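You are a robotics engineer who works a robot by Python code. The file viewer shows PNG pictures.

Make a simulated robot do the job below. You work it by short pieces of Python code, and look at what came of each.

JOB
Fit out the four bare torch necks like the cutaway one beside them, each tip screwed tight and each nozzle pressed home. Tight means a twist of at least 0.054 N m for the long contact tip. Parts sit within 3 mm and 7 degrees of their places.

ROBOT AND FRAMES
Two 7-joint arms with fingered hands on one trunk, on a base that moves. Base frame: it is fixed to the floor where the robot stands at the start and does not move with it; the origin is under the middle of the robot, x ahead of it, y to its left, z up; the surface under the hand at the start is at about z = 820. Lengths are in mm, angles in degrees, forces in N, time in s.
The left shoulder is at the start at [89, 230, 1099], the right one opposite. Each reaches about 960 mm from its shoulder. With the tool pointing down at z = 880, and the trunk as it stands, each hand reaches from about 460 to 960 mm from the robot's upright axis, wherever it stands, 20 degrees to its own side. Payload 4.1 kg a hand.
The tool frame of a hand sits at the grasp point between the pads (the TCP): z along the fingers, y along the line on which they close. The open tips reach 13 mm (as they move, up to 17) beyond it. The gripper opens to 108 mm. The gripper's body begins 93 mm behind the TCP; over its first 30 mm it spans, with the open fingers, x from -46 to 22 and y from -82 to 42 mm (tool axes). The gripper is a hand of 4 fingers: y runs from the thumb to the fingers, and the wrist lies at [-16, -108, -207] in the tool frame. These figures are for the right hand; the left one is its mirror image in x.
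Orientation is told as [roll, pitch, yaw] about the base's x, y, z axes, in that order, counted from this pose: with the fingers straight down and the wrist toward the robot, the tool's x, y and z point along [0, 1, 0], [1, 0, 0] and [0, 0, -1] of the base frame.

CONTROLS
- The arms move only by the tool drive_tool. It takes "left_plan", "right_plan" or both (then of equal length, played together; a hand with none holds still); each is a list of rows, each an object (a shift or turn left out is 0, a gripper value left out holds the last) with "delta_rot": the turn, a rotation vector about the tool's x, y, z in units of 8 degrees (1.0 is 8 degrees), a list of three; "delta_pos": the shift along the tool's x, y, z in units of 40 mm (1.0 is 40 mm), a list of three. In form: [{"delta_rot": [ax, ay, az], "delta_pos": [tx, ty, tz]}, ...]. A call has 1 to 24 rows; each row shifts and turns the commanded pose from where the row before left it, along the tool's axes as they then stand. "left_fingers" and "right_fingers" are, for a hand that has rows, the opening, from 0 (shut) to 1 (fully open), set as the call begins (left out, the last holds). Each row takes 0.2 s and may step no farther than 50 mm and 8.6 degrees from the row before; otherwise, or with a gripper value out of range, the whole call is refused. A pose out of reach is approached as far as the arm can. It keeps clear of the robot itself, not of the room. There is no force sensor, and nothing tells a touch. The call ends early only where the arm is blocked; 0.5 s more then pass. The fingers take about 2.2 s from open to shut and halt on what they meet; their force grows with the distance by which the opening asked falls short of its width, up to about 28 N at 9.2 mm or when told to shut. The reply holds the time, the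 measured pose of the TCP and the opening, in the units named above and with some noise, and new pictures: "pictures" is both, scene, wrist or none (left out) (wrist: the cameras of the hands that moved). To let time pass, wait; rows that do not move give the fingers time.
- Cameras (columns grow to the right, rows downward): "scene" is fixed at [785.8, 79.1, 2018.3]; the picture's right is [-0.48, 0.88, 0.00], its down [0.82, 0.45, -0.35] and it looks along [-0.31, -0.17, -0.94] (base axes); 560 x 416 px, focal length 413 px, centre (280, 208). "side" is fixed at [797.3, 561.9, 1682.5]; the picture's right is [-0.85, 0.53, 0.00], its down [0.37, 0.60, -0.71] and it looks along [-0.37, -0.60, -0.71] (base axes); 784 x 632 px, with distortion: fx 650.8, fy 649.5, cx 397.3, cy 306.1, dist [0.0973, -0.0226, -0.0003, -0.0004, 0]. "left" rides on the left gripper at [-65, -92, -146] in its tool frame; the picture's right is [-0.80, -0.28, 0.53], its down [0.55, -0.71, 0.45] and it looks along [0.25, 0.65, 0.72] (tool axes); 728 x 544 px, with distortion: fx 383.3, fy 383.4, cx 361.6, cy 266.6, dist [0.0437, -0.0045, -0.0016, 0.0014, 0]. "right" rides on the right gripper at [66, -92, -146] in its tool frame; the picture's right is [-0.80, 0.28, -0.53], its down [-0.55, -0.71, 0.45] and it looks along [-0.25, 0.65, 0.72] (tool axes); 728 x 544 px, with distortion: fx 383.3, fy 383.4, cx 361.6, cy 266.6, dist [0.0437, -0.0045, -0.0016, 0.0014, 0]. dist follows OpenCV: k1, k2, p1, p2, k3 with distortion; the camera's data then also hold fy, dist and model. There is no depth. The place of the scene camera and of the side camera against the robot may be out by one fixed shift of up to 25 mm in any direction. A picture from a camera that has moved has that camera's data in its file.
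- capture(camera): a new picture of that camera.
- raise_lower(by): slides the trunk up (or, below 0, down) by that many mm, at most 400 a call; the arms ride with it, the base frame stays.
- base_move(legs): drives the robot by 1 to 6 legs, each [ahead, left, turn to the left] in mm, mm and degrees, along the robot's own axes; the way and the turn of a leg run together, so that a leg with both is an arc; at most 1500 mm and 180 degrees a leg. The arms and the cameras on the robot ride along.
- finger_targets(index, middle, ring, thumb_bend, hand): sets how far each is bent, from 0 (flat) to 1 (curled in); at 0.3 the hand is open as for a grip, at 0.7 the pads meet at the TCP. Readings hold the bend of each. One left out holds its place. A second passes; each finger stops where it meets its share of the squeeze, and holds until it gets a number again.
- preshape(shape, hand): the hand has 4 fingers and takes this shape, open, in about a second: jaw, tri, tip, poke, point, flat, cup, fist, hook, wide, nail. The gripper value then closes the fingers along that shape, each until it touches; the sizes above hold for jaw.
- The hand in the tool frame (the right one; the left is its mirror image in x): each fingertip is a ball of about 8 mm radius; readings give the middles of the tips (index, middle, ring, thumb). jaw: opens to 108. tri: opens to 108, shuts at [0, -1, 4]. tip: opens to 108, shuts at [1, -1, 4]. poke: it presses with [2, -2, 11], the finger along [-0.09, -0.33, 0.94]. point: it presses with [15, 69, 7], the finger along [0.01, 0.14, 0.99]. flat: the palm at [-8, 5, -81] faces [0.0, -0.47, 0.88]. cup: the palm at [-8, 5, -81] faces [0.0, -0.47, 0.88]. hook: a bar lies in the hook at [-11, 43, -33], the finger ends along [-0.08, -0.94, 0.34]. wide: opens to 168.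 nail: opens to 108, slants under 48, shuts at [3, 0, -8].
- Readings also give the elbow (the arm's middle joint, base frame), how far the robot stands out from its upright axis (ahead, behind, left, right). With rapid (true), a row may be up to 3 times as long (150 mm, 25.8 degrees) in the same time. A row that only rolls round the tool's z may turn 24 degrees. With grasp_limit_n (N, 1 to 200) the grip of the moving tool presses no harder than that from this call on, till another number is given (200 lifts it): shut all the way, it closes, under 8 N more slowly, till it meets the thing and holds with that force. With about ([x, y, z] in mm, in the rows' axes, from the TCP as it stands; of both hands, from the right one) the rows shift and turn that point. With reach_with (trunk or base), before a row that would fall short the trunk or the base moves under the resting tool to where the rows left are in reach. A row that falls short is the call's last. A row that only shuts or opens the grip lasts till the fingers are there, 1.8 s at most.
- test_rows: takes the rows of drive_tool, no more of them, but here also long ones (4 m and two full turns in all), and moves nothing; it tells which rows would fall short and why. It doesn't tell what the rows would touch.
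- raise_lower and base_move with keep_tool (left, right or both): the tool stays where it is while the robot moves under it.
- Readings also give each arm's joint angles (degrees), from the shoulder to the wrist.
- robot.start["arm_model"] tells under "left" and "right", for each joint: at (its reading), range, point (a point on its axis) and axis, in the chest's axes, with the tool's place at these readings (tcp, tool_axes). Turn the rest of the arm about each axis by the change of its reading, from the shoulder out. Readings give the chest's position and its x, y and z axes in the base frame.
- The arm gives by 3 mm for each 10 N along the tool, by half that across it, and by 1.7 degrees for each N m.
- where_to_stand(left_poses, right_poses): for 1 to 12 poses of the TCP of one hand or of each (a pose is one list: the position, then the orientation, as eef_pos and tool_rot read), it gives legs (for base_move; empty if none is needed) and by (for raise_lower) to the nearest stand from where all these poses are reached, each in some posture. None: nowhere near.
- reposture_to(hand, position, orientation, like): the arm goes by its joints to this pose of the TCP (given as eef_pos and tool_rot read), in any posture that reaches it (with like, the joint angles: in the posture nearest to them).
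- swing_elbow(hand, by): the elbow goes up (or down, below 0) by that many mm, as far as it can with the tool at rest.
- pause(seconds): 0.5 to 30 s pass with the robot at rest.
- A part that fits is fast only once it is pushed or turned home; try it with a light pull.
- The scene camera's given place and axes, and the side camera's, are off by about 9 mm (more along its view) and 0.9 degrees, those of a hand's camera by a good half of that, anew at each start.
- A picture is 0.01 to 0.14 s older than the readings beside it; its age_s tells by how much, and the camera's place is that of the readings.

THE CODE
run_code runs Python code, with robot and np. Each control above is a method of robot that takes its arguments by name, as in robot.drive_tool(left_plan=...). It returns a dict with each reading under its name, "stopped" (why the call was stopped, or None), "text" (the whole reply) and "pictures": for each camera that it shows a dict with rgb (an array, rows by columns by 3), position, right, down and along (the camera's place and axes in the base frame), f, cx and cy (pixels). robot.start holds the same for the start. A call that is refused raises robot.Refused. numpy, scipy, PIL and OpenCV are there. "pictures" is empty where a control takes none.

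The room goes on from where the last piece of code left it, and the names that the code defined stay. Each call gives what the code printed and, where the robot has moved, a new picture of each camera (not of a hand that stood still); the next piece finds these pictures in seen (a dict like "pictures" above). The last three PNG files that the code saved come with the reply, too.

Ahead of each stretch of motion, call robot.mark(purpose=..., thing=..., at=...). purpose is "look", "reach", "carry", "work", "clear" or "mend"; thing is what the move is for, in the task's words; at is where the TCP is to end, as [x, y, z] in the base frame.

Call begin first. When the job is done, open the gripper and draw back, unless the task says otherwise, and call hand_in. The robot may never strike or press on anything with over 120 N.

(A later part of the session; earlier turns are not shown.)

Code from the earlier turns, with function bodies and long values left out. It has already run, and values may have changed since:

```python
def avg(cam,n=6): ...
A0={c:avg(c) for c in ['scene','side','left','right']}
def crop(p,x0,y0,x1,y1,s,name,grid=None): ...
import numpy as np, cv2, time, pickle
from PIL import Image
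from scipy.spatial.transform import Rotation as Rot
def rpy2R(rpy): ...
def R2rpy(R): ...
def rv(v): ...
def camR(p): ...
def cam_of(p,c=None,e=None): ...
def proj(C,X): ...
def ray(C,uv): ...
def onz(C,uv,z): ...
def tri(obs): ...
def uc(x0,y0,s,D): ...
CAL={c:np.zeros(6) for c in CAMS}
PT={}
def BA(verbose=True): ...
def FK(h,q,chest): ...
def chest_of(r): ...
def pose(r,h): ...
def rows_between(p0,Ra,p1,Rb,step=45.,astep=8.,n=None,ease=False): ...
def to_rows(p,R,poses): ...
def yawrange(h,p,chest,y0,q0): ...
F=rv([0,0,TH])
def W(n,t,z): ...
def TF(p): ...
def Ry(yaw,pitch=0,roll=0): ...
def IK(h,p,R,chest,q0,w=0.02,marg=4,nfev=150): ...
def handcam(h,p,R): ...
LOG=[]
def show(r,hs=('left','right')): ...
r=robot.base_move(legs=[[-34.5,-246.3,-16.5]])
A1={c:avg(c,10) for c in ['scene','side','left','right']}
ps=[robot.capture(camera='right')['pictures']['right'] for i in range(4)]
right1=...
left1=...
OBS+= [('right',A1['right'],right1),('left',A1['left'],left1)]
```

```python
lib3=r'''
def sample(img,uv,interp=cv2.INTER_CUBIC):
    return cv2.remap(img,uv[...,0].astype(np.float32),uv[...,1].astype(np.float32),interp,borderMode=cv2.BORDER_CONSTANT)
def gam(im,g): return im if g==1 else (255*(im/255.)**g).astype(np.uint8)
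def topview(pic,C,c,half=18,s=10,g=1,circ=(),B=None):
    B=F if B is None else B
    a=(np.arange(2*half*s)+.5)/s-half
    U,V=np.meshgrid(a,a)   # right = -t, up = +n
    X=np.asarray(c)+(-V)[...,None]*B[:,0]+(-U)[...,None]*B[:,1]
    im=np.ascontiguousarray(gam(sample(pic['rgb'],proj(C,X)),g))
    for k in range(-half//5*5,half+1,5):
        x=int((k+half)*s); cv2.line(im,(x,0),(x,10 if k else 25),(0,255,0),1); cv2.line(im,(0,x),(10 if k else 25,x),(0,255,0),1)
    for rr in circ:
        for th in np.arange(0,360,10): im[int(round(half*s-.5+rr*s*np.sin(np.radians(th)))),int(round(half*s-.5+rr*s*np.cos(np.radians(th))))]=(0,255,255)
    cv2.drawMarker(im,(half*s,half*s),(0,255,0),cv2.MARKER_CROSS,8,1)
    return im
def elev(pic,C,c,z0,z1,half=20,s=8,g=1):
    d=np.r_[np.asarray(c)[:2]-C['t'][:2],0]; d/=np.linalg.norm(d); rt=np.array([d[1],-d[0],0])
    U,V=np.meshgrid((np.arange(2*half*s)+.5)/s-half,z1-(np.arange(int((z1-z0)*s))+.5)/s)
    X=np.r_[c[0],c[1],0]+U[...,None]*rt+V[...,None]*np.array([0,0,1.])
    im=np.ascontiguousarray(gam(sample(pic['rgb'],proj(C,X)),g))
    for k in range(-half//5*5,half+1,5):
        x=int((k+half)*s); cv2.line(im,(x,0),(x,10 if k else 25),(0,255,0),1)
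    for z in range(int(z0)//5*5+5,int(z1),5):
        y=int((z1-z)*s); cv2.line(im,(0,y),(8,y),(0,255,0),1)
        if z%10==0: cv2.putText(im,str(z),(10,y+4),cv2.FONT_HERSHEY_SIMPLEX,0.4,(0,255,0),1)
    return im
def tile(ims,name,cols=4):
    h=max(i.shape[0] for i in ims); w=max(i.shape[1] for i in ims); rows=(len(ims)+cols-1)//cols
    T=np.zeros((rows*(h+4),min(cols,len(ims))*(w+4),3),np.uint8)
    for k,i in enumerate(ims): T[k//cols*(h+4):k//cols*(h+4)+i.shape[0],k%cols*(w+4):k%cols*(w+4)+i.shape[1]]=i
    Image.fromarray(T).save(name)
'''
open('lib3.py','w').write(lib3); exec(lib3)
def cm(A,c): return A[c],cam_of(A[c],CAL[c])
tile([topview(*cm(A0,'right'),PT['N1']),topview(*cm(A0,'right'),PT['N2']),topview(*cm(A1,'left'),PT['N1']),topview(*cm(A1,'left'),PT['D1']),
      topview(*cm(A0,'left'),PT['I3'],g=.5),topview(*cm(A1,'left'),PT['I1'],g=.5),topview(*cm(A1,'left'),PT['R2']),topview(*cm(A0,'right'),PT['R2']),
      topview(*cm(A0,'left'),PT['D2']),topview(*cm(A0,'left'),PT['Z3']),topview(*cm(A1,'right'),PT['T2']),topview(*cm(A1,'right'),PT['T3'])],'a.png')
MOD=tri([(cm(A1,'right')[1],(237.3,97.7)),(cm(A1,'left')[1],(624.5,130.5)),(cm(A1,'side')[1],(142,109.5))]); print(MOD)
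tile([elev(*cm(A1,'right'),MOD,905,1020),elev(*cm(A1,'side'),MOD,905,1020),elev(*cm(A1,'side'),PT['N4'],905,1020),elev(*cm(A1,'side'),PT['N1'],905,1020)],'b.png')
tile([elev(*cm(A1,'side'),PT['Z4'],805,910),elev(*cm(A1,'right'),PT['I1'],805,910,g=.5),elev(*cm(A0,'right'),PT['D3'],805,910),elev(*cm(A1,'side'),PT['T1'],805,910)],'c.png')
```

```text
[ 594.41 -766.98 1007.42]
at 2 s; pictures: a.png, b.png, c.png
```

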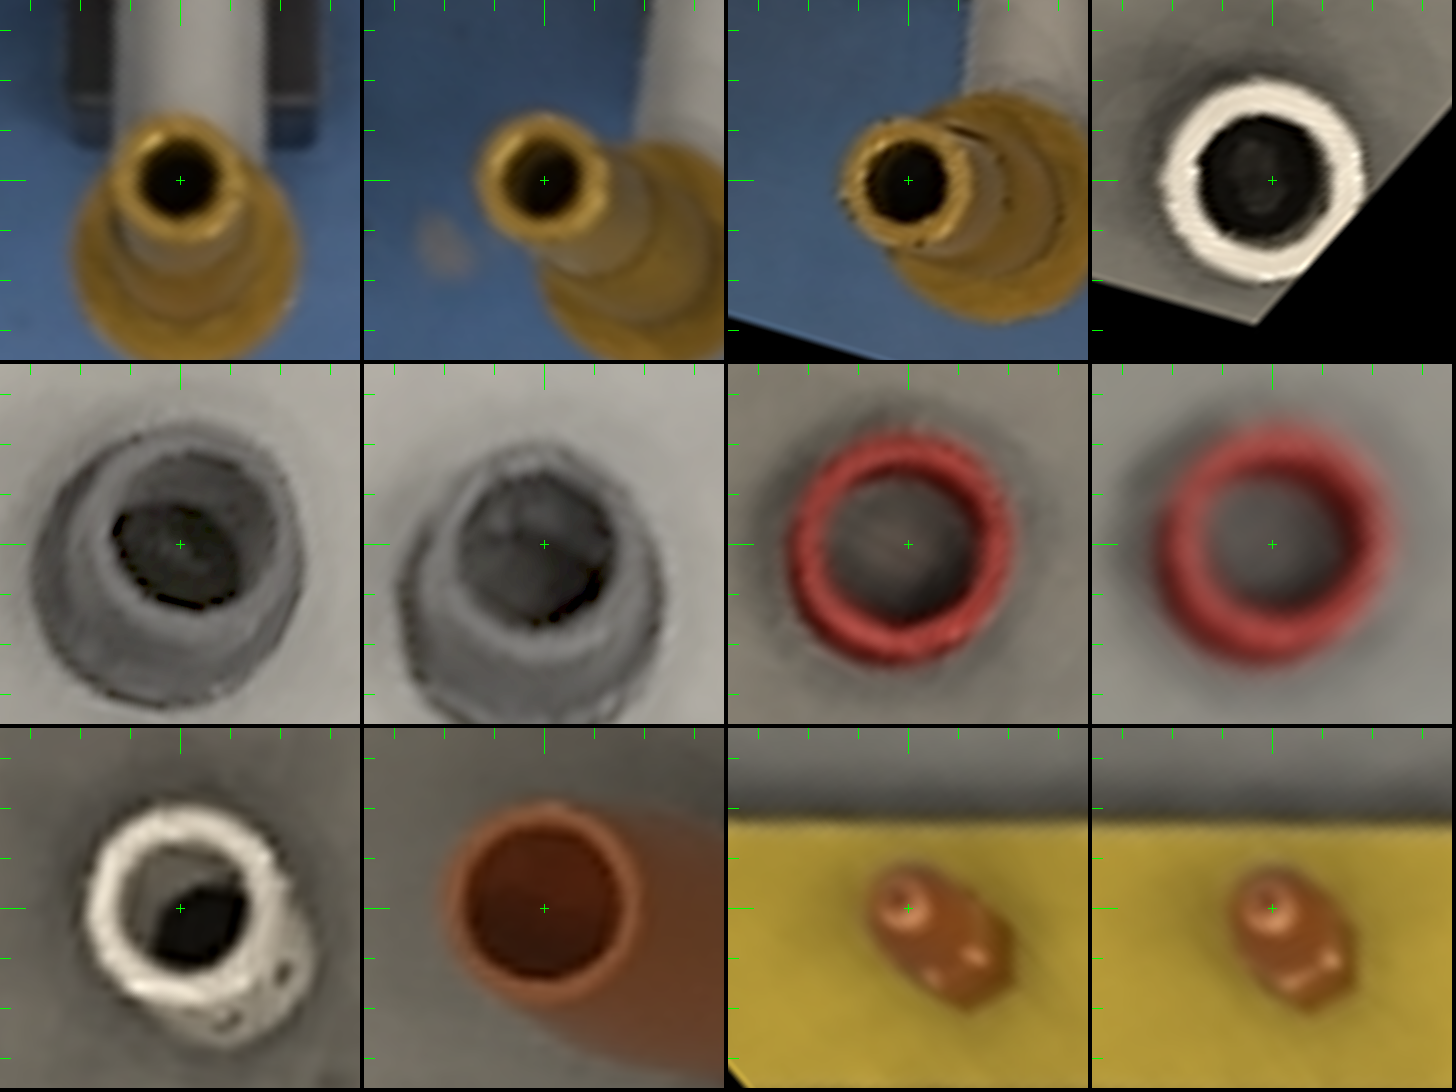

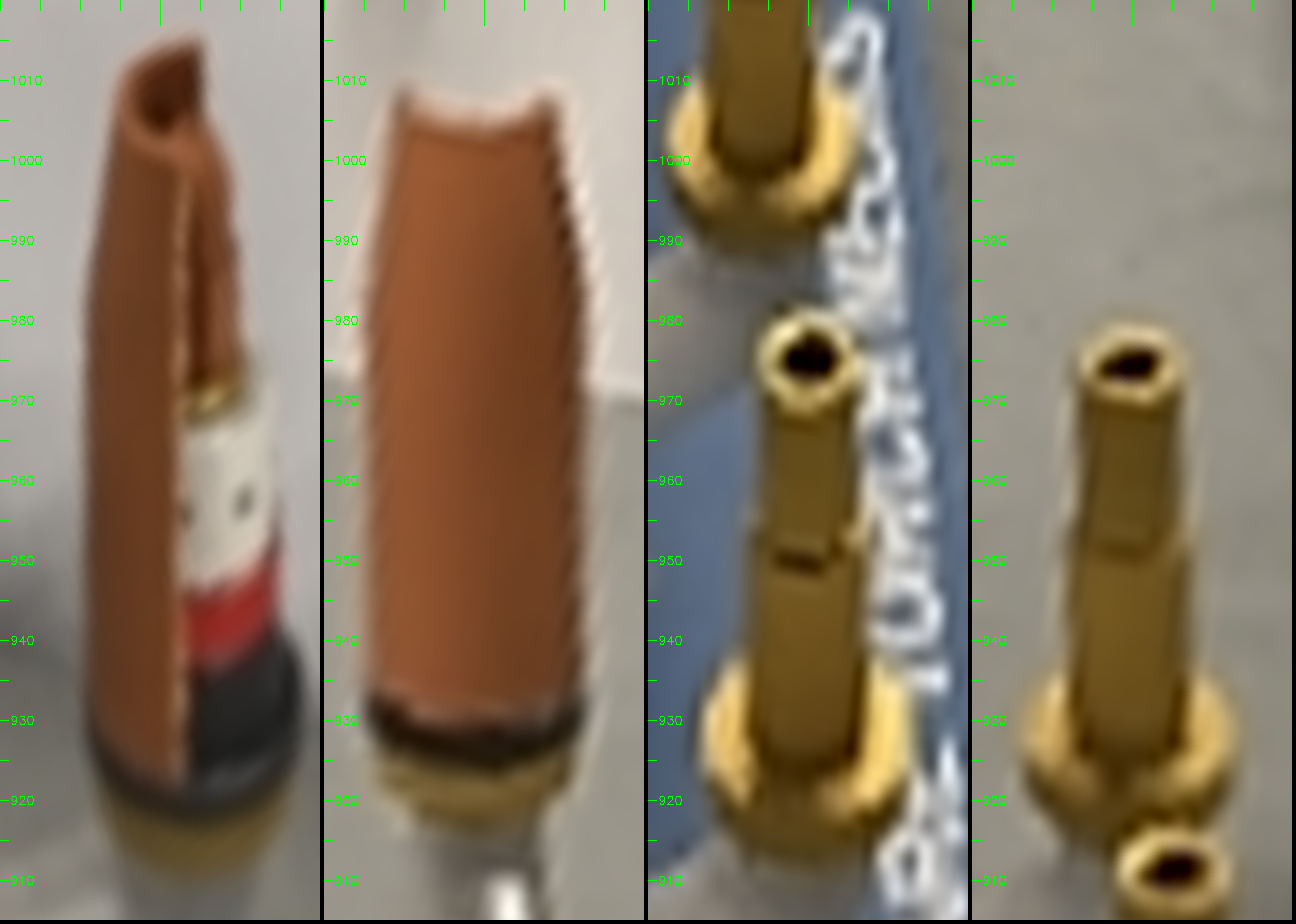

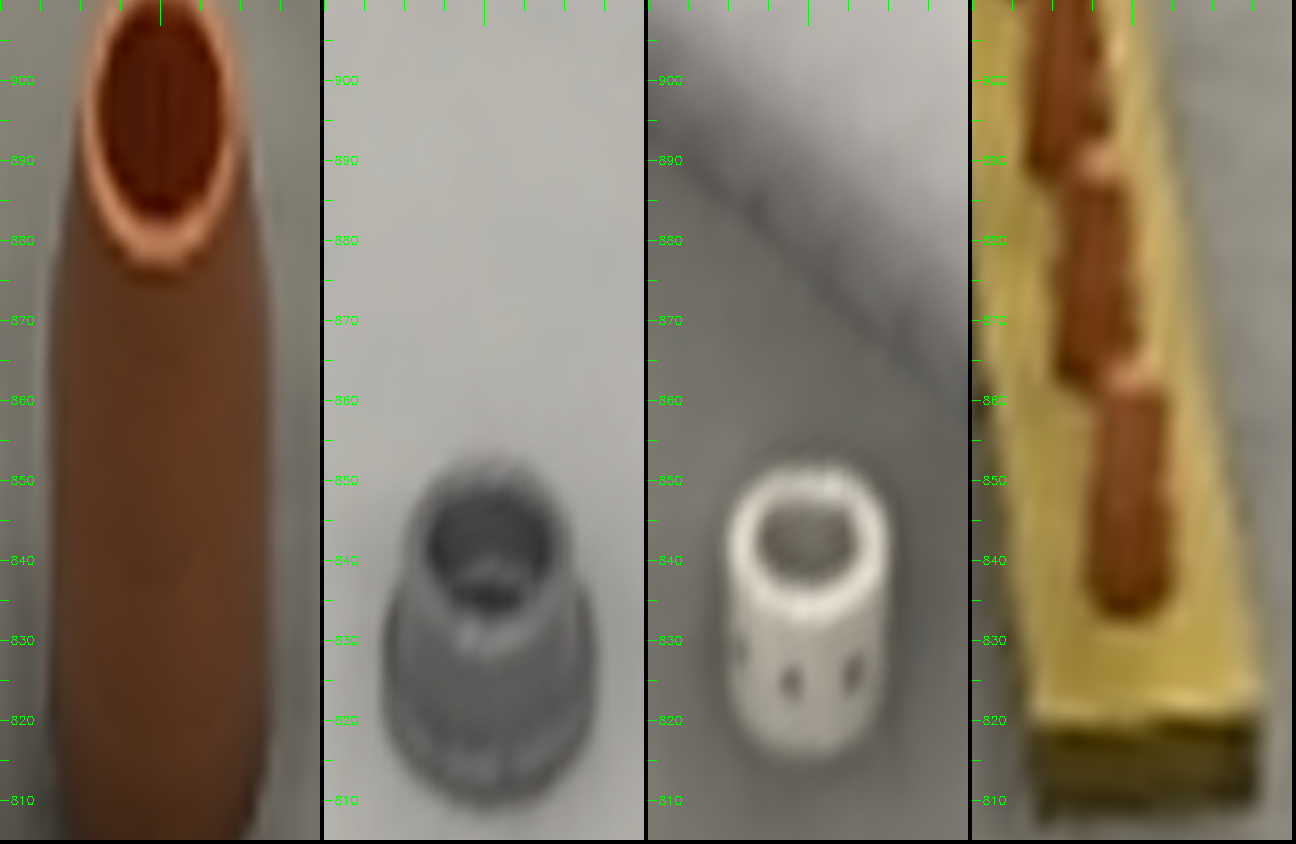

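```python
crop(A1['right'],280,370,540,544,4,'a.png',20)
Cr=cm(A1,'right')[1]
for uv in [(306,394),(340,411),(368,427),(470,489),(500,512),(512,523)]: print(TF(onz(Cr,uv,0.)))
Cs=cm(A1,'side')[1]
for uv in [(115,129),(88,600),(103,300)]: print(TF(onz(Cs,uv,824.5)))
lib4=r'''
def spline(ws,rad=40.):
    """ws: list of (p,R). polyline with rounded corners, dense samples"""
    P=[np.array(w[0],float) for w in ws]; pts=[P[0]]; par=[0.]
    for i in range(1,len(P)-1):
        a,b=P[i]-P[i-1],P[i+1]-P[i]; la,lb=np.linalg.norm(a)+1e-9,np.linalg.norm(b)+1e-9
        r=min(rad,la*.5,lb*.5); A=P[i]-a/la*r; B=P[i]+b/lb*r
        for s in np.linspace(0,1,12):
            pts.append((1-s)**2*A+2*s*(1-s)*P[i]+s*s*B); par.append(i-r/la+s*(r/la+r/lb))
    pts.append(P[-1]); par.append(len(P)-1.)
    pts=np.array(pts); par=np.array(par)+np.arange(len(par))*1e-9
    u=np.linspace(0,len(P)-1,200*len(P)); X=np.stack([np.interp(u,par,pts[:,k]) for k in range(3)],1)
    from scipy.spatial.transform import Slerp
    Rs=Slerp(np.arange(len(P)),Rot.from_matrix([w[1] for w in ws]))(u)
    return X,Rs
def timed(ws,n=None,v=44.,w=7.6,rad=40.):
    X,Rs=spline(ws,rad)
    ds=np.maximum(np.linalg.norm(np.diff(X,axis=0),axis=1)/v,np.degrees((Rs[:-1].inv()*Rs[1:]).magnitude())/w)+1e-9
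    s=np.r_[0,np.cumsum(ds)]; L=s[-1]
    def prof(n):
        k=np.ones(n)
        if n>=3: k[0]=.55; k[-1]=.4
        if n>=5: k[-1]=.3; k[-2]=.7
        return k
    m=1
    while prof(m).sum()<L: m+=1
    if n is None: return m
    k=prof(max(n,m)); t=np.cumsum(k)/k.sum()*L
    ii=np.clip(np.searchsorted(s,t-1e-9),0,len(s)-1)
    out=[(X[i],Rs[i].as_matrix()) for i in ii]; out[-1]=(np.array(ws[-1][0],float),ws[-1][1])
    return out
ST={}
def upd(r):
    if 'left_eef_pos' in r: ST['r']=r; LOG.append({k:v for k,v in r.items() if k!='pictures'})
    return r
def cur(h): return pose(ST['r'],h)
def plan(ways,v=44.,w=7.6,rad=40.,n=None,start=None):
    st={h:(start[h] if start and h in start else cur(h)) for h in ways}
    N=max(timed([st[h]]+ws,None,v,w,rad) for h,ws in ways.items())
    if n: N=max(N,n)
    return {h+'_plan':to_rows(*st[h],timed([st[h]]+ws,N,v,w,rad)) for h,ws in ways.items()}
def go(ways,fing={},test=False,lim=None,**kw):
    pl=plan(ways,**kw)
    if test:
        t=robot.test_rows(**pl); print(len(list(pl.values())[0]),'rows:',t['text']); return t
    for h,f in fing.items(): pl[h+'_fingers']=float(f)
    if lim: pl['grasp_limit_n']=lim
    r=upd(robot.drive_tool(**pl))
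    if r['stopped']: print('STOPPED',r['stopped'],r['text'])
    for h,ws in ways.items():
        p,R=cur(h); print(h,'at',TF(p),R2rpy(F.T@R),'err',TF(p-ws[-1][0]),'w',r[h+'_grip_width'],'t',r['time_s'])
    return r
def mark(purpose,thing,p): robot.mark(purpose=purpose,thing=thing,at=[round(float(v),1) for v in p])
UP=np.array([0,0,1.])
'''
open('lib4.py','w').write(lib4); exec(lib4)
upd(r)
RR=Ry(20); RL=Ry(-20)
go({'right':[(PT['I1']+UP*50,RR)],'left':[(W(640,-50,1150),Ry(-10)),(PT['I4']+UP*50,RL)]},test=True)
```

```text
[  908.87 -1122.54     0.  ]
[  915.86 -1273.05     0.  ]
[  915.44 -1405.77     0.  ]
[  902.56 -1937.84     0.  ]
[  881.76 -2108.87     0.  ]
[  866.89 -2178.52     0.  ]
[ 899.86 -846.8   824.5 ]
[901.06 340.03 824.5 ]
[ 909.12 -219.49  824.5 ]
16 rows: left hand would fall short: row 14, 15, 16 (row 14: joint 7 at its end (1 is at the shoulder); short by 41.0 mm and 2.0 degrees; another posture of the arm reaches the last pose; with reach_with the robot looks for a place from which the rows are in reach)
left fingertips at the last pose, as now bent (base frame): [[812.0, -174.0, 893.0], [824.0, -159.0, 893.0], [834.0, -145.0, 897.0], [723.0, -89.0, 895.0]]
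right fingertips at the last pose, as now bent (base frame): [[650.0, -600.0, 890.0], [652.0, -619.0, 890.0], [654.0, -637.0, 894.0], [529.0, -624.0, 892.0]]
at 2 s; pictures: scene, side, a.png
```

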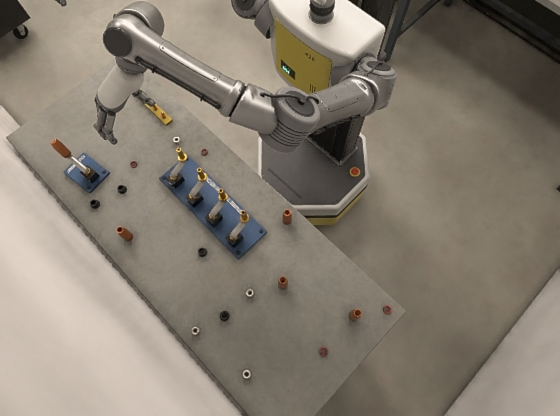

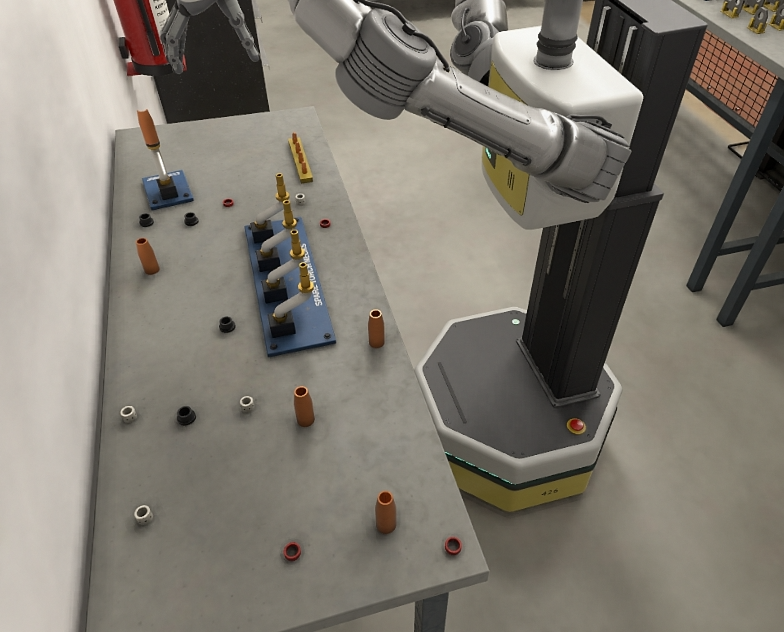

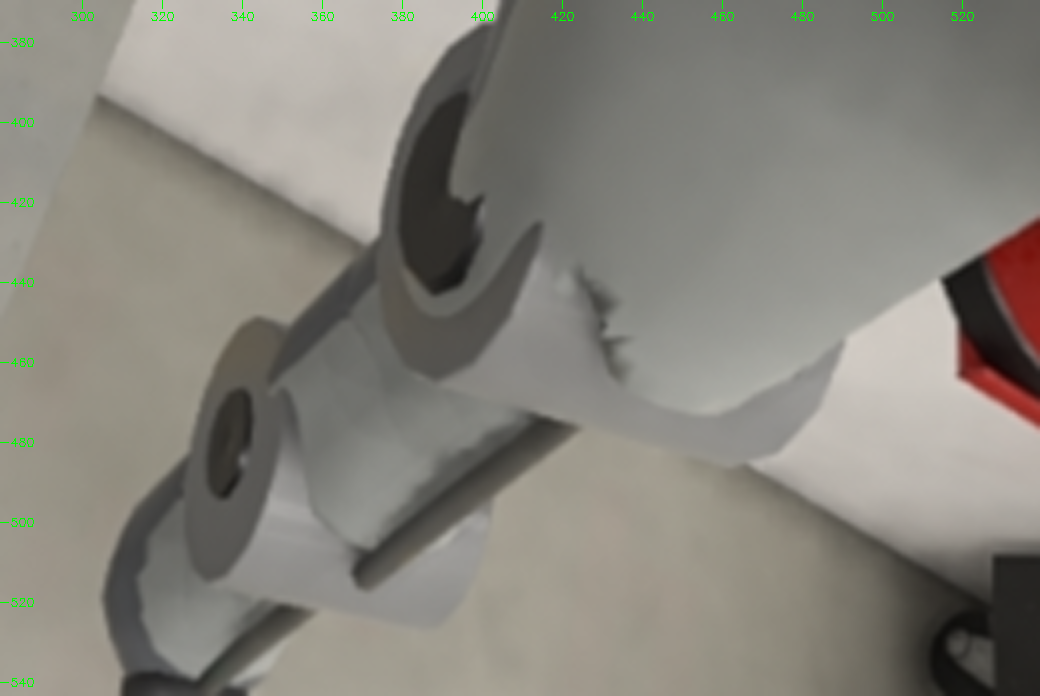

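```python
def tst(h,ws):
    p,R=cur(h); t=robot.test_rows(**{h+'_plan':to_rows(p,R,ws)}); return t['text'].split('\n')[0]
ch=chest_of(ST['r'])
for k,z in [('I4',840),('D4',838),('D3',838),('D2',838),('R3',836),('R4',836),('Z2',870),('Z3',870),('Z4',870),('I3',840),('N4',945),('N2',945)]:
    for yaw in [-20,0,20]:
        p=np.r_[PT[k][:2],z]; R=Ry(yaw,-15 if k in('D3','D4') else 0)
        q,e=IK('left',p,R,ch,[70,50,-50,100,-105,75,-140],w=0.01)
        print(k,yaw,'%.1f'%e,q.round(),tst('left',[(W(620,0,1100),Ry(yaw)),(p+UP*80,R),(p,R)])[:150])
```

```text
I4 -20 25.4 [  81.   65.  -88.   71.  -90.   38. -168.] left hand would fall short: row 2, 3 (row 2: joint 7 at its end (1 is at the shoulder); short by 110.0 mm and 0.0 degrees; another posture of the arm 
I4 0 0.0 [  64.   59.  -51.   69. -113.   61. -157.] every row is in reach
I4 20 0.0 [  67.   57.  -54.   72. -125.   70. -130.] every row is in reach
D4 -20 61.6 [  80.   70. -100.   62.  -90.   10. -168.] left hand would fall short: row 2, 3 (row 2: joint 7 at its end (1 is at the shoulder); short by 258.0 mm and 10.0 degrees; another posture of the arm
D4 0 15.5 [  72.   67.  -83.   55.  -90.   24. -168.] left hand would fall short: row 2, 3 (row 2: joint 7 at its end (1 is at the shoulder); short by 53.0 mm and 2.0 degrees; another posture of the arm r
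D4 20 0.0 [  62.   61.  -52.   57. -128.   46. -143.] every row is in reach
D3 -20 26.6 [  80.   58.  -91.   61.  -90.   20. -168.] left hand would fall short: row 2, 3 (row 2: joint 7 at its end (1 is at the shoulder); short by 140.0 mm and 6.0 degrees; another posture of the arm 
D3 0 0.0 [  65.   52.  -52.   61. -124.   45. -153.] every row is in reach
D3 20 0.0 [  69.   48.  -55.   64. -142.   60. -124.] every row is in reach
D2 -20 8.2 [  77.   77.  -85.   88.  -90.   39. -168.] left hand would fall short: row 2, 3 (row 2: joint 7 at its end (1 is at the shoulder); short by 29.0 mm and 0.0 degrees; another posture of the arm r
D2 0 0.0 [  57.   71.  -50.   91. -115.   62. -145.] every row is in reach
D2 20 0.0 [  60.   68.  -52.   94. -125.   75. -120.] every row is in reach
R3 -20 70.9 [ 102.   89. -132.   84.  -90.   14. -168.] left hand would fall short: row 2, 3 (row 2: joint 7 at its end (1 is at the shoulder); short by 287.0 mm and 0.0 degrees; another posture of the arm 
R3 0 28.8 [  62.   91.  -76.   78.  -90.   36. -168.] left hand would fall short: row 2, 3 (row 2: joint 7 at its end (1 is at the shoulder); short by 99.0 mm and 0.0 degrees; another posture of the arm r
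R3 20 0.0 [  46.   86.  -49.   74. -101.   51. -155.] every row is in reach
R4 -20 0.0 [ -35.  133.  -16.   88. -160.  -34.  -90.] left hand would fall short: row 2, 3 (row 2: joint 7 at its end (1 is at the shoulder); short by 321.0 mm and 0.0 degrees; another posture of the arm 
R4 0 37.9 [ -62.   97.   42.   98.  -95.   33. -168.] left hand would fall short: row 2, 3 (row 2: joint 7 at its end (1 is at the shoulder); short by 154.0 mm and 0.0 degrees; another posture of the arm 
R4 20 0.0 [ -22.   74.   34.   97. -110.   67. -168.] every row is in reach
Z2 -20 0.0 [  52.   92.  -48.  135. -109.   57. -135.] every row is in reach
Z2 0 0.0 [  54.   84.  -45.  139. -118.   78. -109.] every row is in reach
Z2 20 0.0 [  54.   74.  -41.  140. -122.  101.  -91.] every row is in reach
Z3 -20 11.0 [  72.   92.  -79.  102.  -90.   40. -168.] left hand would fall short: row 2, 3 (row 2: joint 7 at its end (1 is at the shoulder); short by 37.0 mm and 0.0 degrees; another posture of the arm r
Z3 0 0.0 [  52.   87.  -49.  105. -107.   58. -143.] every row is in reach
Z3 20 0.0 [  55.   83.  -49.  108. -118.   73. -118.] every row is in reach
Z4 -20 66.7 [ -15.  119.  -13.  102.  -90.   16. -168.] left hand would fall short: row 2, 3 (row 2: joint 7 at its end (1 is at the shoulder); short by 257.0 mm and 0.0 degrees; another posture of the arm 
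Z4 0 22.8 [ -14.  102.    4.   95.  -90.   42. -168.] left hand would fall short: row 2, 3 (row 2: joint 7 at its end (1 is at the shoulder); short by 61.0 mm and 2.0 degrees; another posture of the arm r
Z4 20 0.0 [  -1.   78.   18.   97. -115.   74. -158.] every row is in reach
I3 -20 0.0 [  66.   53.  -54.   89. -116.   64. -152.] every row is in reach
I3 0 0.0 [  68.   50.  -55.   92. -127.   76. -126.] every row is in reach
I3 20 0.0 [  71.   46.  -57.   91. -133.   89. -106.] every row is in reach
N4 -20 0.0 [  66.   71.  -45.  117. -106.   75. -140.] every row is in reach
N4 0 0.0 [  70.   67.  -47.  120. -114.   89. -116.] every row is in reach
N4 20 0.0 [  74.   62.  -49.  119. -118.  104.  -96.] every row is in reach
N2 -20 0.0 [  80.   44.  -53.  111. -117.   88. -121.] every row is in reach
N2 0 0.0 [  83.   40.  -55.  111. -121.  101. -101.] every row is in reach
N2 20 0.0 [  88.   36.  -60.  107. -120.  111.  -82.] every row is in reach
at 2 s; pictures: scene, side
```

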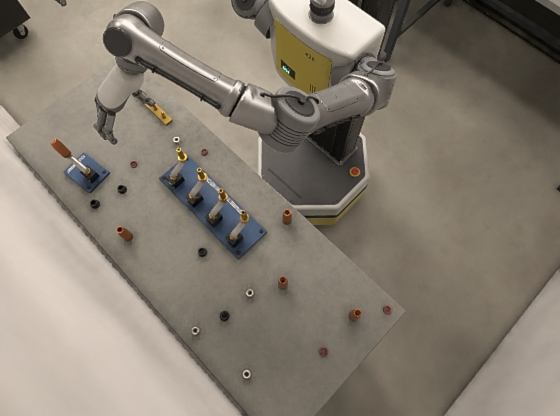

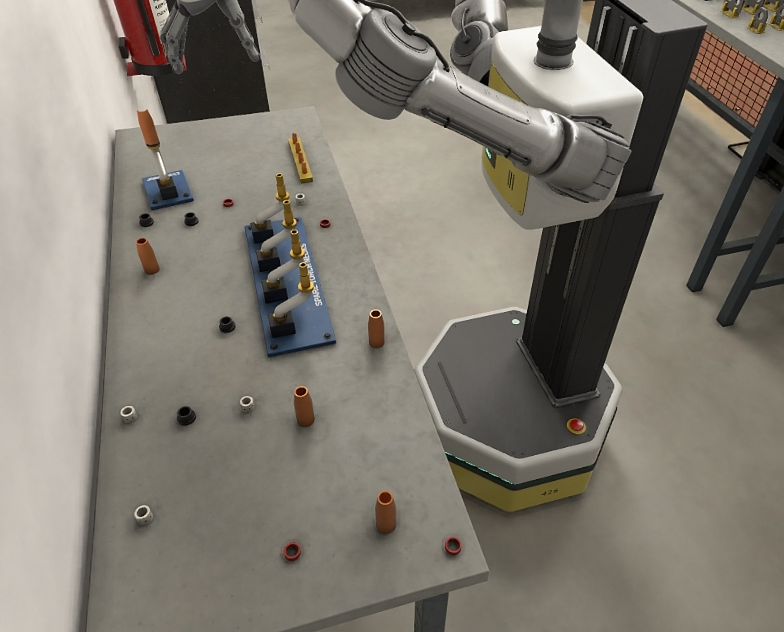

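```python
RR=Ry(20); RL=Ry(10)
mark('reach','black insulators',PT['I1']+UP*45)
upd(robot.preshape(shape='tri',hand='right')); r=upd(robot.preshape(shape='tri',hand='left')); show(r)
ways={'right':[(PT['I1']+UP*130+W(-40,-25,0),RR),(PT['I1']+UP*45,RR)],'left':[(PT['I4']+UP*170+W(-25,-70,0),RL),(PT['I4']+UP*45,RL)]}
go(ways,test=True)
```

```text
t 3.8 stopped None
left [ 625.06 -332.48 1197.7 ] [0.   0.2  0.56] w 105.1 tri q [ 119.   30.  -65.   64.  -99.   96. -121.] 
   tips [[-9.7, 60.9, 3.7], [10.0, 61.3, 4.1], [27.1, -7.7, -54.9], [7.1, -61.2, 2.2]] bend [0.3, 0.3, 0.92, 0.31]
right [ 468.08 -752.18 1189.8 ] [0.2  0.1  0.46] w 105.2 tri q [ 46. 124. -17. 112. 116. -72.  23.] 
   tips [[10.2, 61.2, 4.1], [-10.0, 62.0, 4.2], [-27.1, -7.8, -59.7], [-7.1, -60.6, 2.1]] bend [0.3, 0.3, 0.95, 0.31]
15 rows: every row is in reach
left fingertips at the last pose, as now bent (base frame): [[828.0, -147.0, 886.0], [830.0, -127.0, 886.0], [763.0, -102.0, 945.0], [708.0, -116.0, 888.0]]
right fingertips at the last pose, as now bent (base frame): [[651.0, -597.0, 884.0], [653.0, -617.0, 884.0], [584.0, -638.0, 948.0], [530.0, -622.0, 886.0]]
at 4 s; pictures: scene, right, side
```

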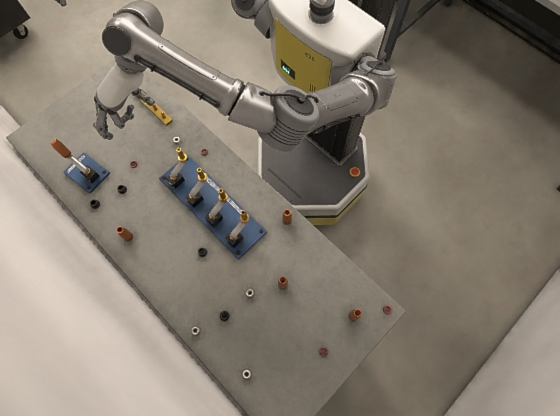

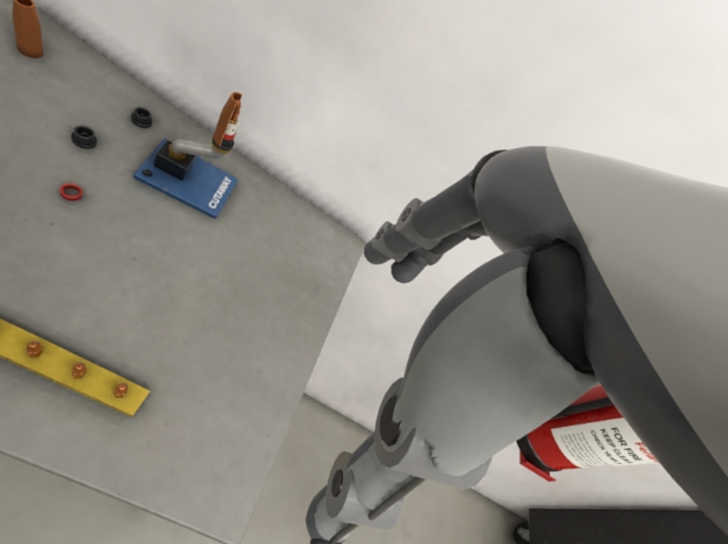

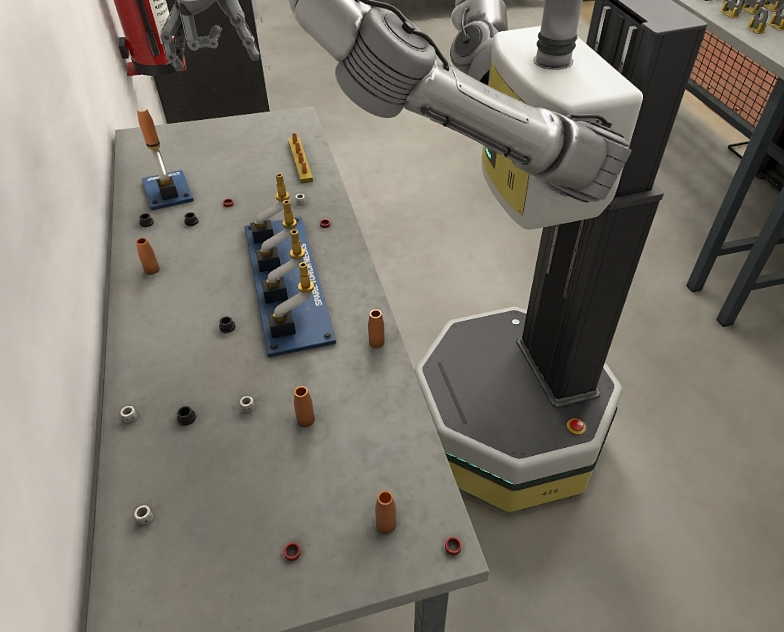

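```python
r=go(ways,fing={'right':0.38,'left':0.38}); show(r)
```

```text
right at [ 738.92 -417.81  890.3 ] [-0.1   0.2  19.96] err [-2.76  0.95  2.43] w 40.0 t 8.0
left at [774.25  90.66 888.5 ] [ 0.    0.   10.06] err [ 0.44 -2.13  0.62] w 40.4 t 8.0
t 8.0 stopped None
left [774.25  90.66 888.5 ] [ 0.    0.   10.06] w 40.4 tri q [  79.   64.  -71.   72. -108.   61. -140.] 
   tips [[-10.3, 27.8, 4.8], [10.0, 28.2, 3.6], [26.8, -7.8, -60.5], [1.9, -29.0, 2.7]] bend [0.55, 0.55, 0.95, 0.55]
right [ 738.92 -417.81  890.3 ] [-0.1   0.2  19.96] w 40.0 tri q [ 61.  48. -46. 102.  55. -77.  39.] 
   tips [[8.4, 28.2, 4.1], [-10.1, 28.6, 4.0], [-27.1, -7.8, -59.7], [-1.7, -29.2, 3.0]] bend [0.55, 0.55, 0.95, 0.55]
at 8 s; pictures: scene, right, left, side
```

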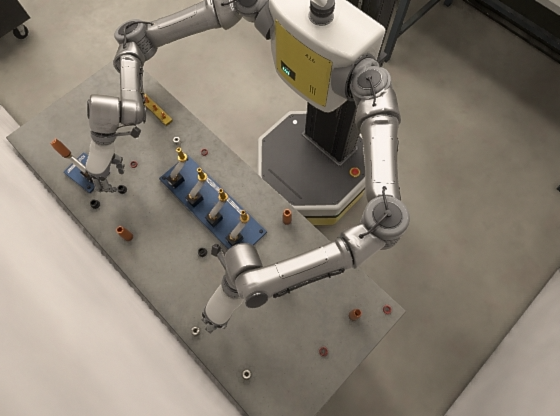

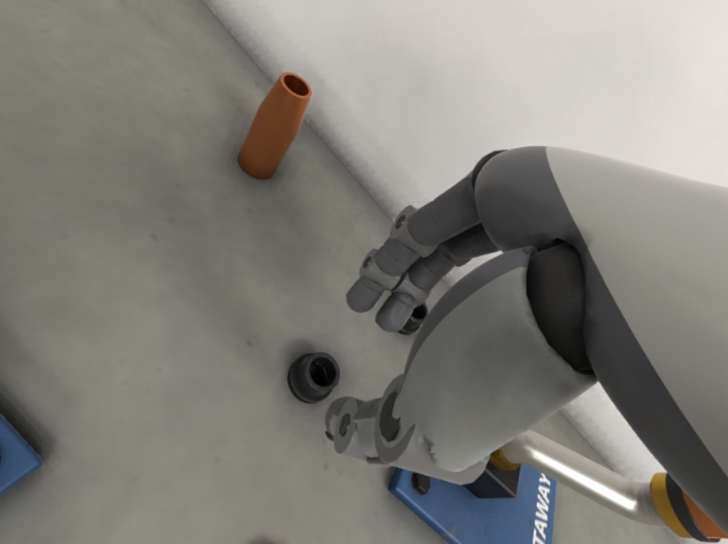

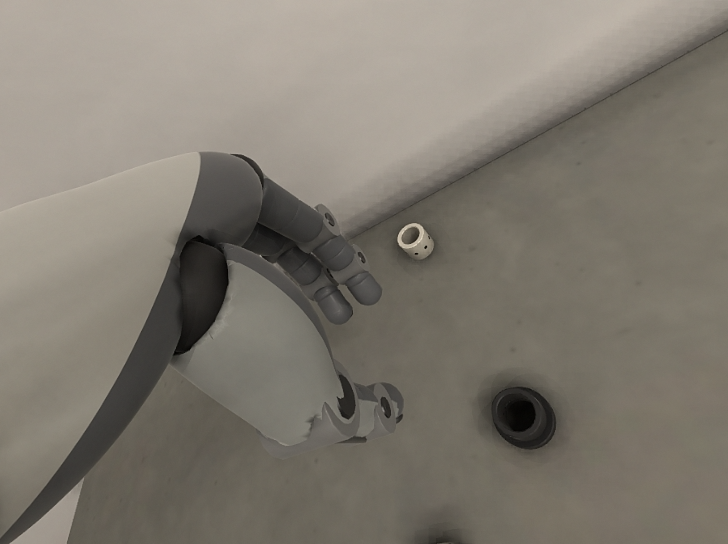

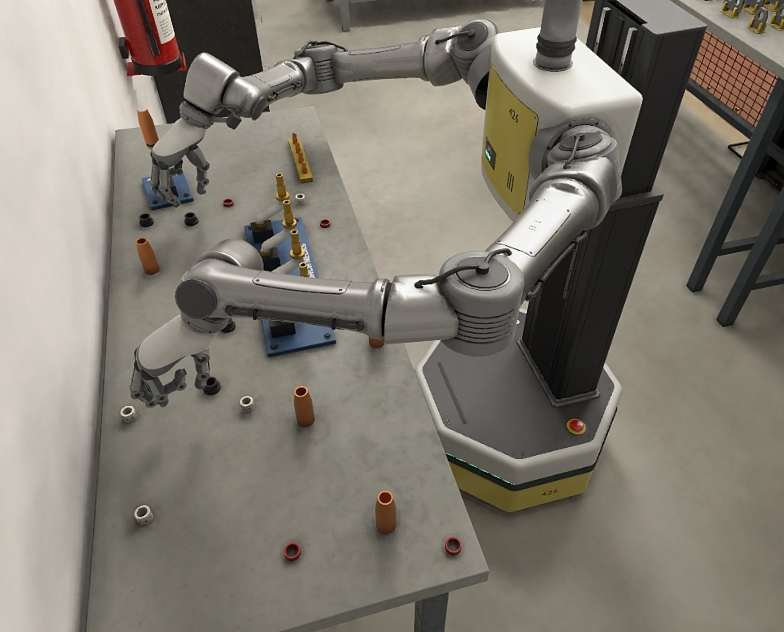

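```python
A2={c:avg(c,4) for c in ['scene','side','left','right']}
Cl=cm(A2,'left')[1]; Cs=cm(A2,'side')[1]; Cr=cm(A2,'right')[1]
print(TF(onz(Cl,(519,412),842.9)),TF(onz(Cs,(211,382),842.9)),TF(PT['I4']),proj(Cl,PT['I4']),proj(Cl,PT['D3']),proj(Cr,PT['I1']),proj(Cr,PT['Z1']))
crop(A2['side'],110,310,290,440,6,'a.png',10)
crop(A2['left'],300,200,600,480,4,'b.png',20)
crop(A2['right'],260,230,460,470,5,'c.png',20)
print(r['text'])
```

```text
[732.99  42.19 842.9 ] [731.36  46.52 842.9 ] [773.82  92.79 842.88] [403.35 364.03] [409.61 235.6 ] [320.88 372.14] [294.31  87.26]
time_s: 8.0
left_eef_pos: [768.2, -132.5, 888.5]
left_tool_rot: [0.0, 0.0, -6.4]
left_grip_width: 40.4
left_shape: tri
left_bend: [0.55, 0.55, 0.95, 0.55]
left_fingertips: [[-10.3, 27.8, 4.8], [10.0, 28.2, 3.6], [26.8, -7.8, -60.5], [1.9, -29.0, 2.7]]
left_joint angles: [78.8, 63.8, -70.7, 72.1, -108.1, 61.0, -139.8]
left_elbow: [428.1, 137.3, 1116.2]
right_eef_pos: [590.2, -610.1, 890.3]
right_tool_rot: [-0.1, 0.2, 3.5]
right_grip_width: 40.0
right_shape: tri
right_bend: [0.55, 0.55, 0.95, 0.55]
right_fingertips: [[8.4, 28.2, 4.1], [-10.1, 28.6, 4.0], [-27.1, -7.8, -59.7], [-1.7, -29.2, 3.0]]
right_joint angles: [61.0, 48.3, -45.9, 101.8, 55.2, -76.9, 38.9]
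right_elbow: [188.2, -777.3, 990.4]
left joints allow a turn about the tool's z of: [20.0, -100.0]
right joints allow a turn about the tool's z of: [150.0, -110.0]
trunk travel left (down, up): [-575.0, 365.0]
robot x, y, heading: [-66.9, -236.8, -15.8]
stands out: [842.0, 289.0, 564.0, 530.0]
chest position: [-63.6, -237.2, 1066.9]
chest axes: [[0.9612, -0.2759, -0.0048], [0.2759, 0.9612, -0.0003], [0.0047, -0.0011, 1.0]]
at 8 s; pictures: a.png, b.png, c.png
```

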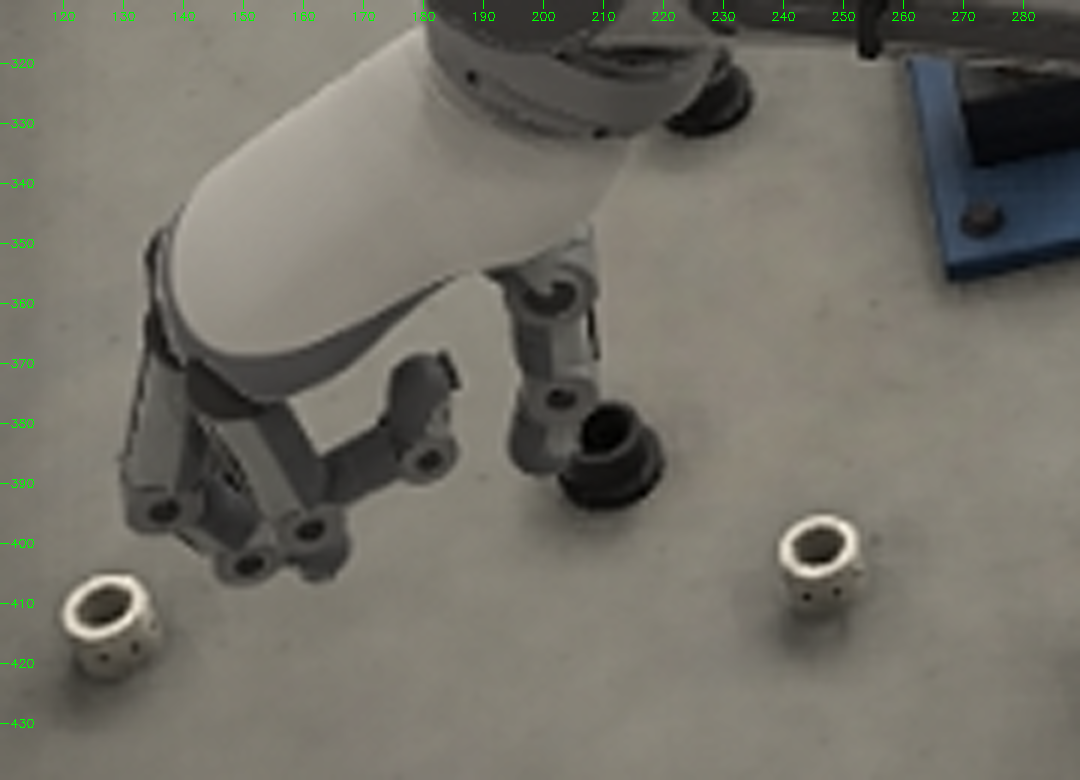

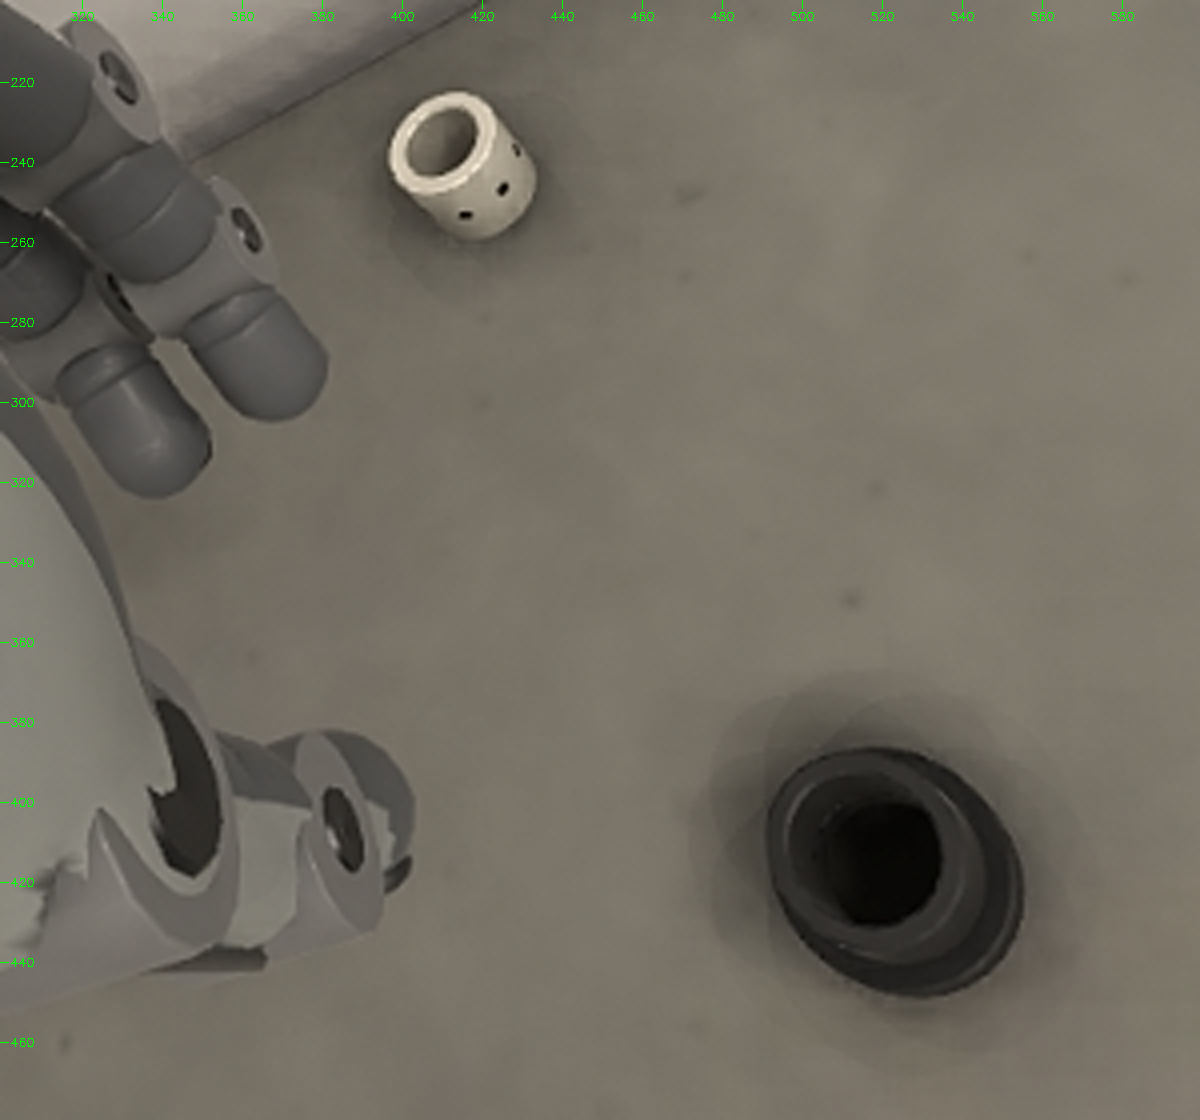

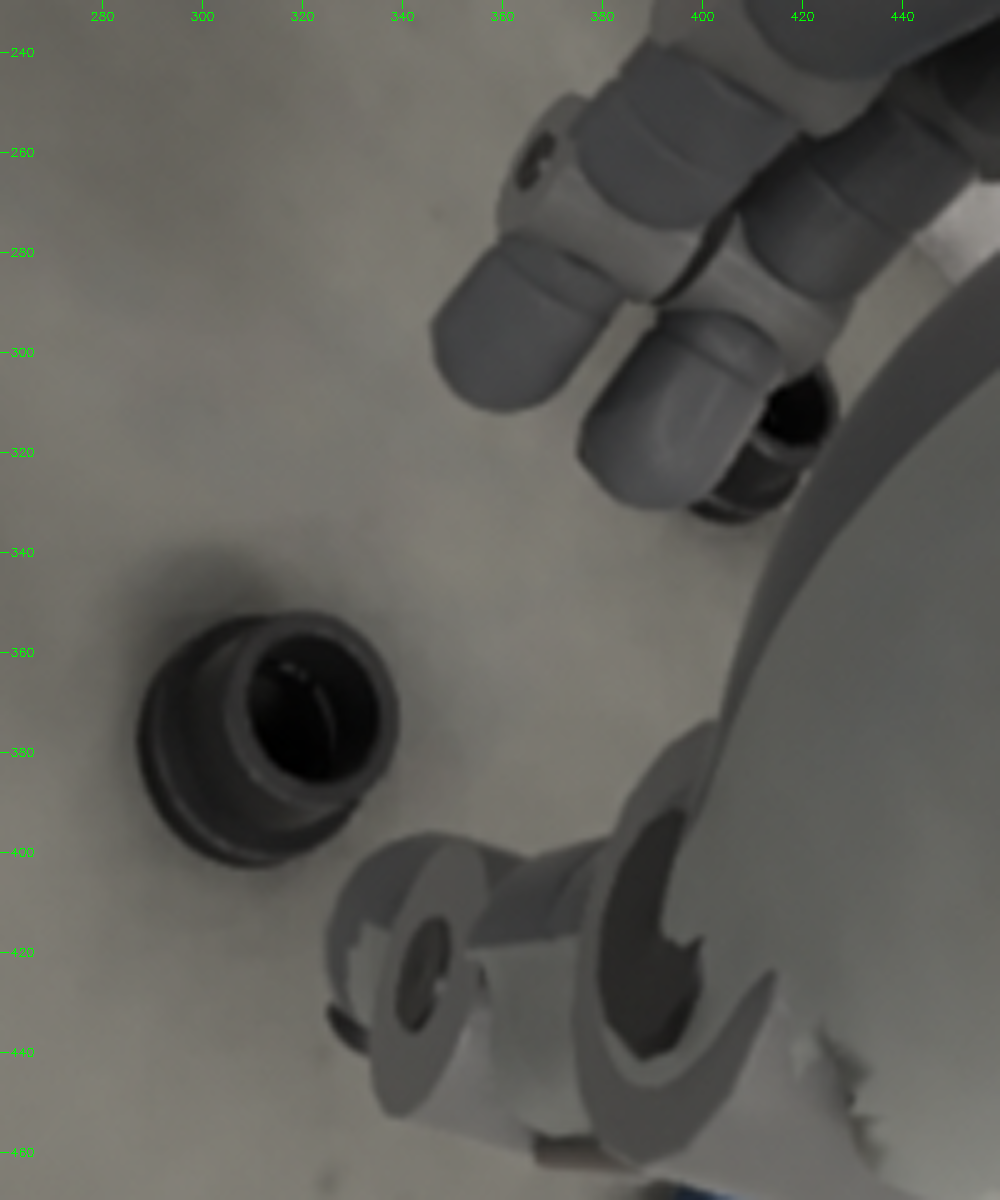

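```python
lib5=r'''
from scipy.ndimage import gaussian_filter, map_coordinates
from scipy.optimize import minimize
def basis(ax):
    ax=np.asarray(ax,float)/np.linalg.norm(ax); a=F[:,0]-ax*(F[:,0]@ax); a/=np.linalg.norm(a); return a,np.cross(ax,a),ax
def circ3(c,r,ax=UP,th=None):
    a,b,_=basis(ax); th=np.radians(np.arange(0,360,5.) if th is None else th)
    return np.asarray(c)+r*(np.cos(th)[:,None]*a+np.sin(th)[:,None]*b)
def prep(pic,g=.6,sig=.5):
    key='_f%g_%g'%(g,sig)
    if key not in pic: pic[key]=gaussian_filter(255*(pic['rgb']/255.)**g,(sig,sig,0)).astype(np.float32)
    return pic[key]
def samp(I,uv):
    sh=uv.shape[:-1]; u=uv.reshape(-1,2)
    return np.stack([map_coordinates(I[...,k],[u[:,1],u[:,0]],order=1,mode='nearest') for k in range(3)],-1).reshape(*sh,3)
def rimscore(I,C,c,rims,ax=UP,clip=25.):
    s=0
    for rim in rims:
        r,dz,pol=rim[:3]; th=rim[3] if len(rim)>3 else None
        cc=np.asarray(c)+dz*np.asarray(ax); P=proj(C,circ3(cc,r,ax,th)); Q=proj(C,circ3(cc,r+.1,ax,th))
        T=np.gradient(P,axis=0); N=np.c_[T[:,1],-T[:,0]]; N/=np.linalg.norm(N,axis=1)[:,None]; N*=np.sign(((Q-P)*N).sum(1))[:,None]
        d=samp(I,P+.6*N)-samp(I,P-.6*N)
        v=np.linalg.norm(d,axis=1)/1.73 if pol==0 else pol*d.mean(1)
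        s+=np.sum(clip*np.tanh(np.maximum(v,0)/clip))/72
    return s
def rimfit(pic,C,c,rims,rng=4.,ax=UP,g=.6,clip=25.):
    I=prep(pic,g); c=np.array(c,float); a,b,_=basis(UP)
    gs=np.arange(-rng,rng+.01,.5)
    best=max(((rimscore(I,C,c+i*a+j*b,rims,ax,clip),i,j) for i in gs for j in gs))
    o=minimize(lambda x:-rimscore(I,C,c+x[0]*a+x[1]*b,rims,ax,clip),best[1:],method='Nelder-Mead',options=dict(xatol=.01,fatol=1e-3,initial_simplex=np.array(best[1:])+np.array([[0,0],[.3,0],[0,.3]])))
    return c+o.x[0]*a+o.x[1]*b,-o.fun
RIM={'I':[(8.0,0,1)],'D':[(6.9,0,1),(10,0,-1)],'N':[(4.1,0,1),(6.3,0,-1)],'Z':[(8.1,0,1),(10,0,0)],'R':[(8.1,0,0),(10.7,0,0)]}
'''
open('lib5.py','w').write(lib5); exec(lib5)
PT['I4b']=onz(Cs,(210,381.5),842.9)
ims=[]
for c,k in [('right','I1'),('right','Z1'),('left','D3'),('left','I4b')]:
    pic,C=cm(A2,c); X,s=rimfit(pic,C,PT[k],RIM[k[0]],5); print(c,k,TF(X),TF(X-PT[k]),s,proj(C,X))
    ims.append(topview(pic,C,X,g=.5,circ=[r_[0] for r_ in RIM[k[0]]]))
tile(ims,'a.png')
for h in ['left','right']:
    p,R=cur(h); C=cm(A2,h)[1]; C0=cam_of(A2[h])
    tips=np.array(ST['r'][h+'_fingertips']); print(h,proj(C,p+tips@R.T).round(1).tolist(),proj(C0,p+tips@R.T).round(1).tolist(), R.T@(A2[h]['position']-p))
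crop(A2['right'],0,400,120,520,6,'b.png',10); crop(A2['right'],370,440,490,544,6,'c.png',10)
```

```text
right I1 [ 742.88 -418.97  842.87] [ 1.21 -0.21  0.  ] 19.45433807373047 [322.45 370.96]
right Z1 [ 825.63 -282.7   896.25] [2.7  1.25 0.  ] 39.05528259277344 [295.88  84.9 ]
left D3 [857.83  67.27 842.57] [ 0.19 -0.32  0.  ] 46.885467529296875 [409.96 235.18]
left I4b [733.62  43.61 842.9 ] [ 0.79 -1.42  0.  ] 14.538155555725098 [515.39 411.47]
left [[368.7, 287.6], [337.8, 306.2], [228.1, 341.5], [383.2, 395.6]] [[369.2, 291.2], [337.6, 310.0], [223.8, 346.6], [383.1, 402.8]] [ -64.46  -92.89 -147.7 ]
right [[360.0, 296.2], [388.7, 314.0], [508.0, 354.4], [342.5, 412.2]] [[357.6, 291.6], [385.7, 309.4], [500.2, 347.7], [339.0, 403.9]] [  63.43  -91.69 -146.49]
at 8 s; pictures: a.png, b.png, c.png
```

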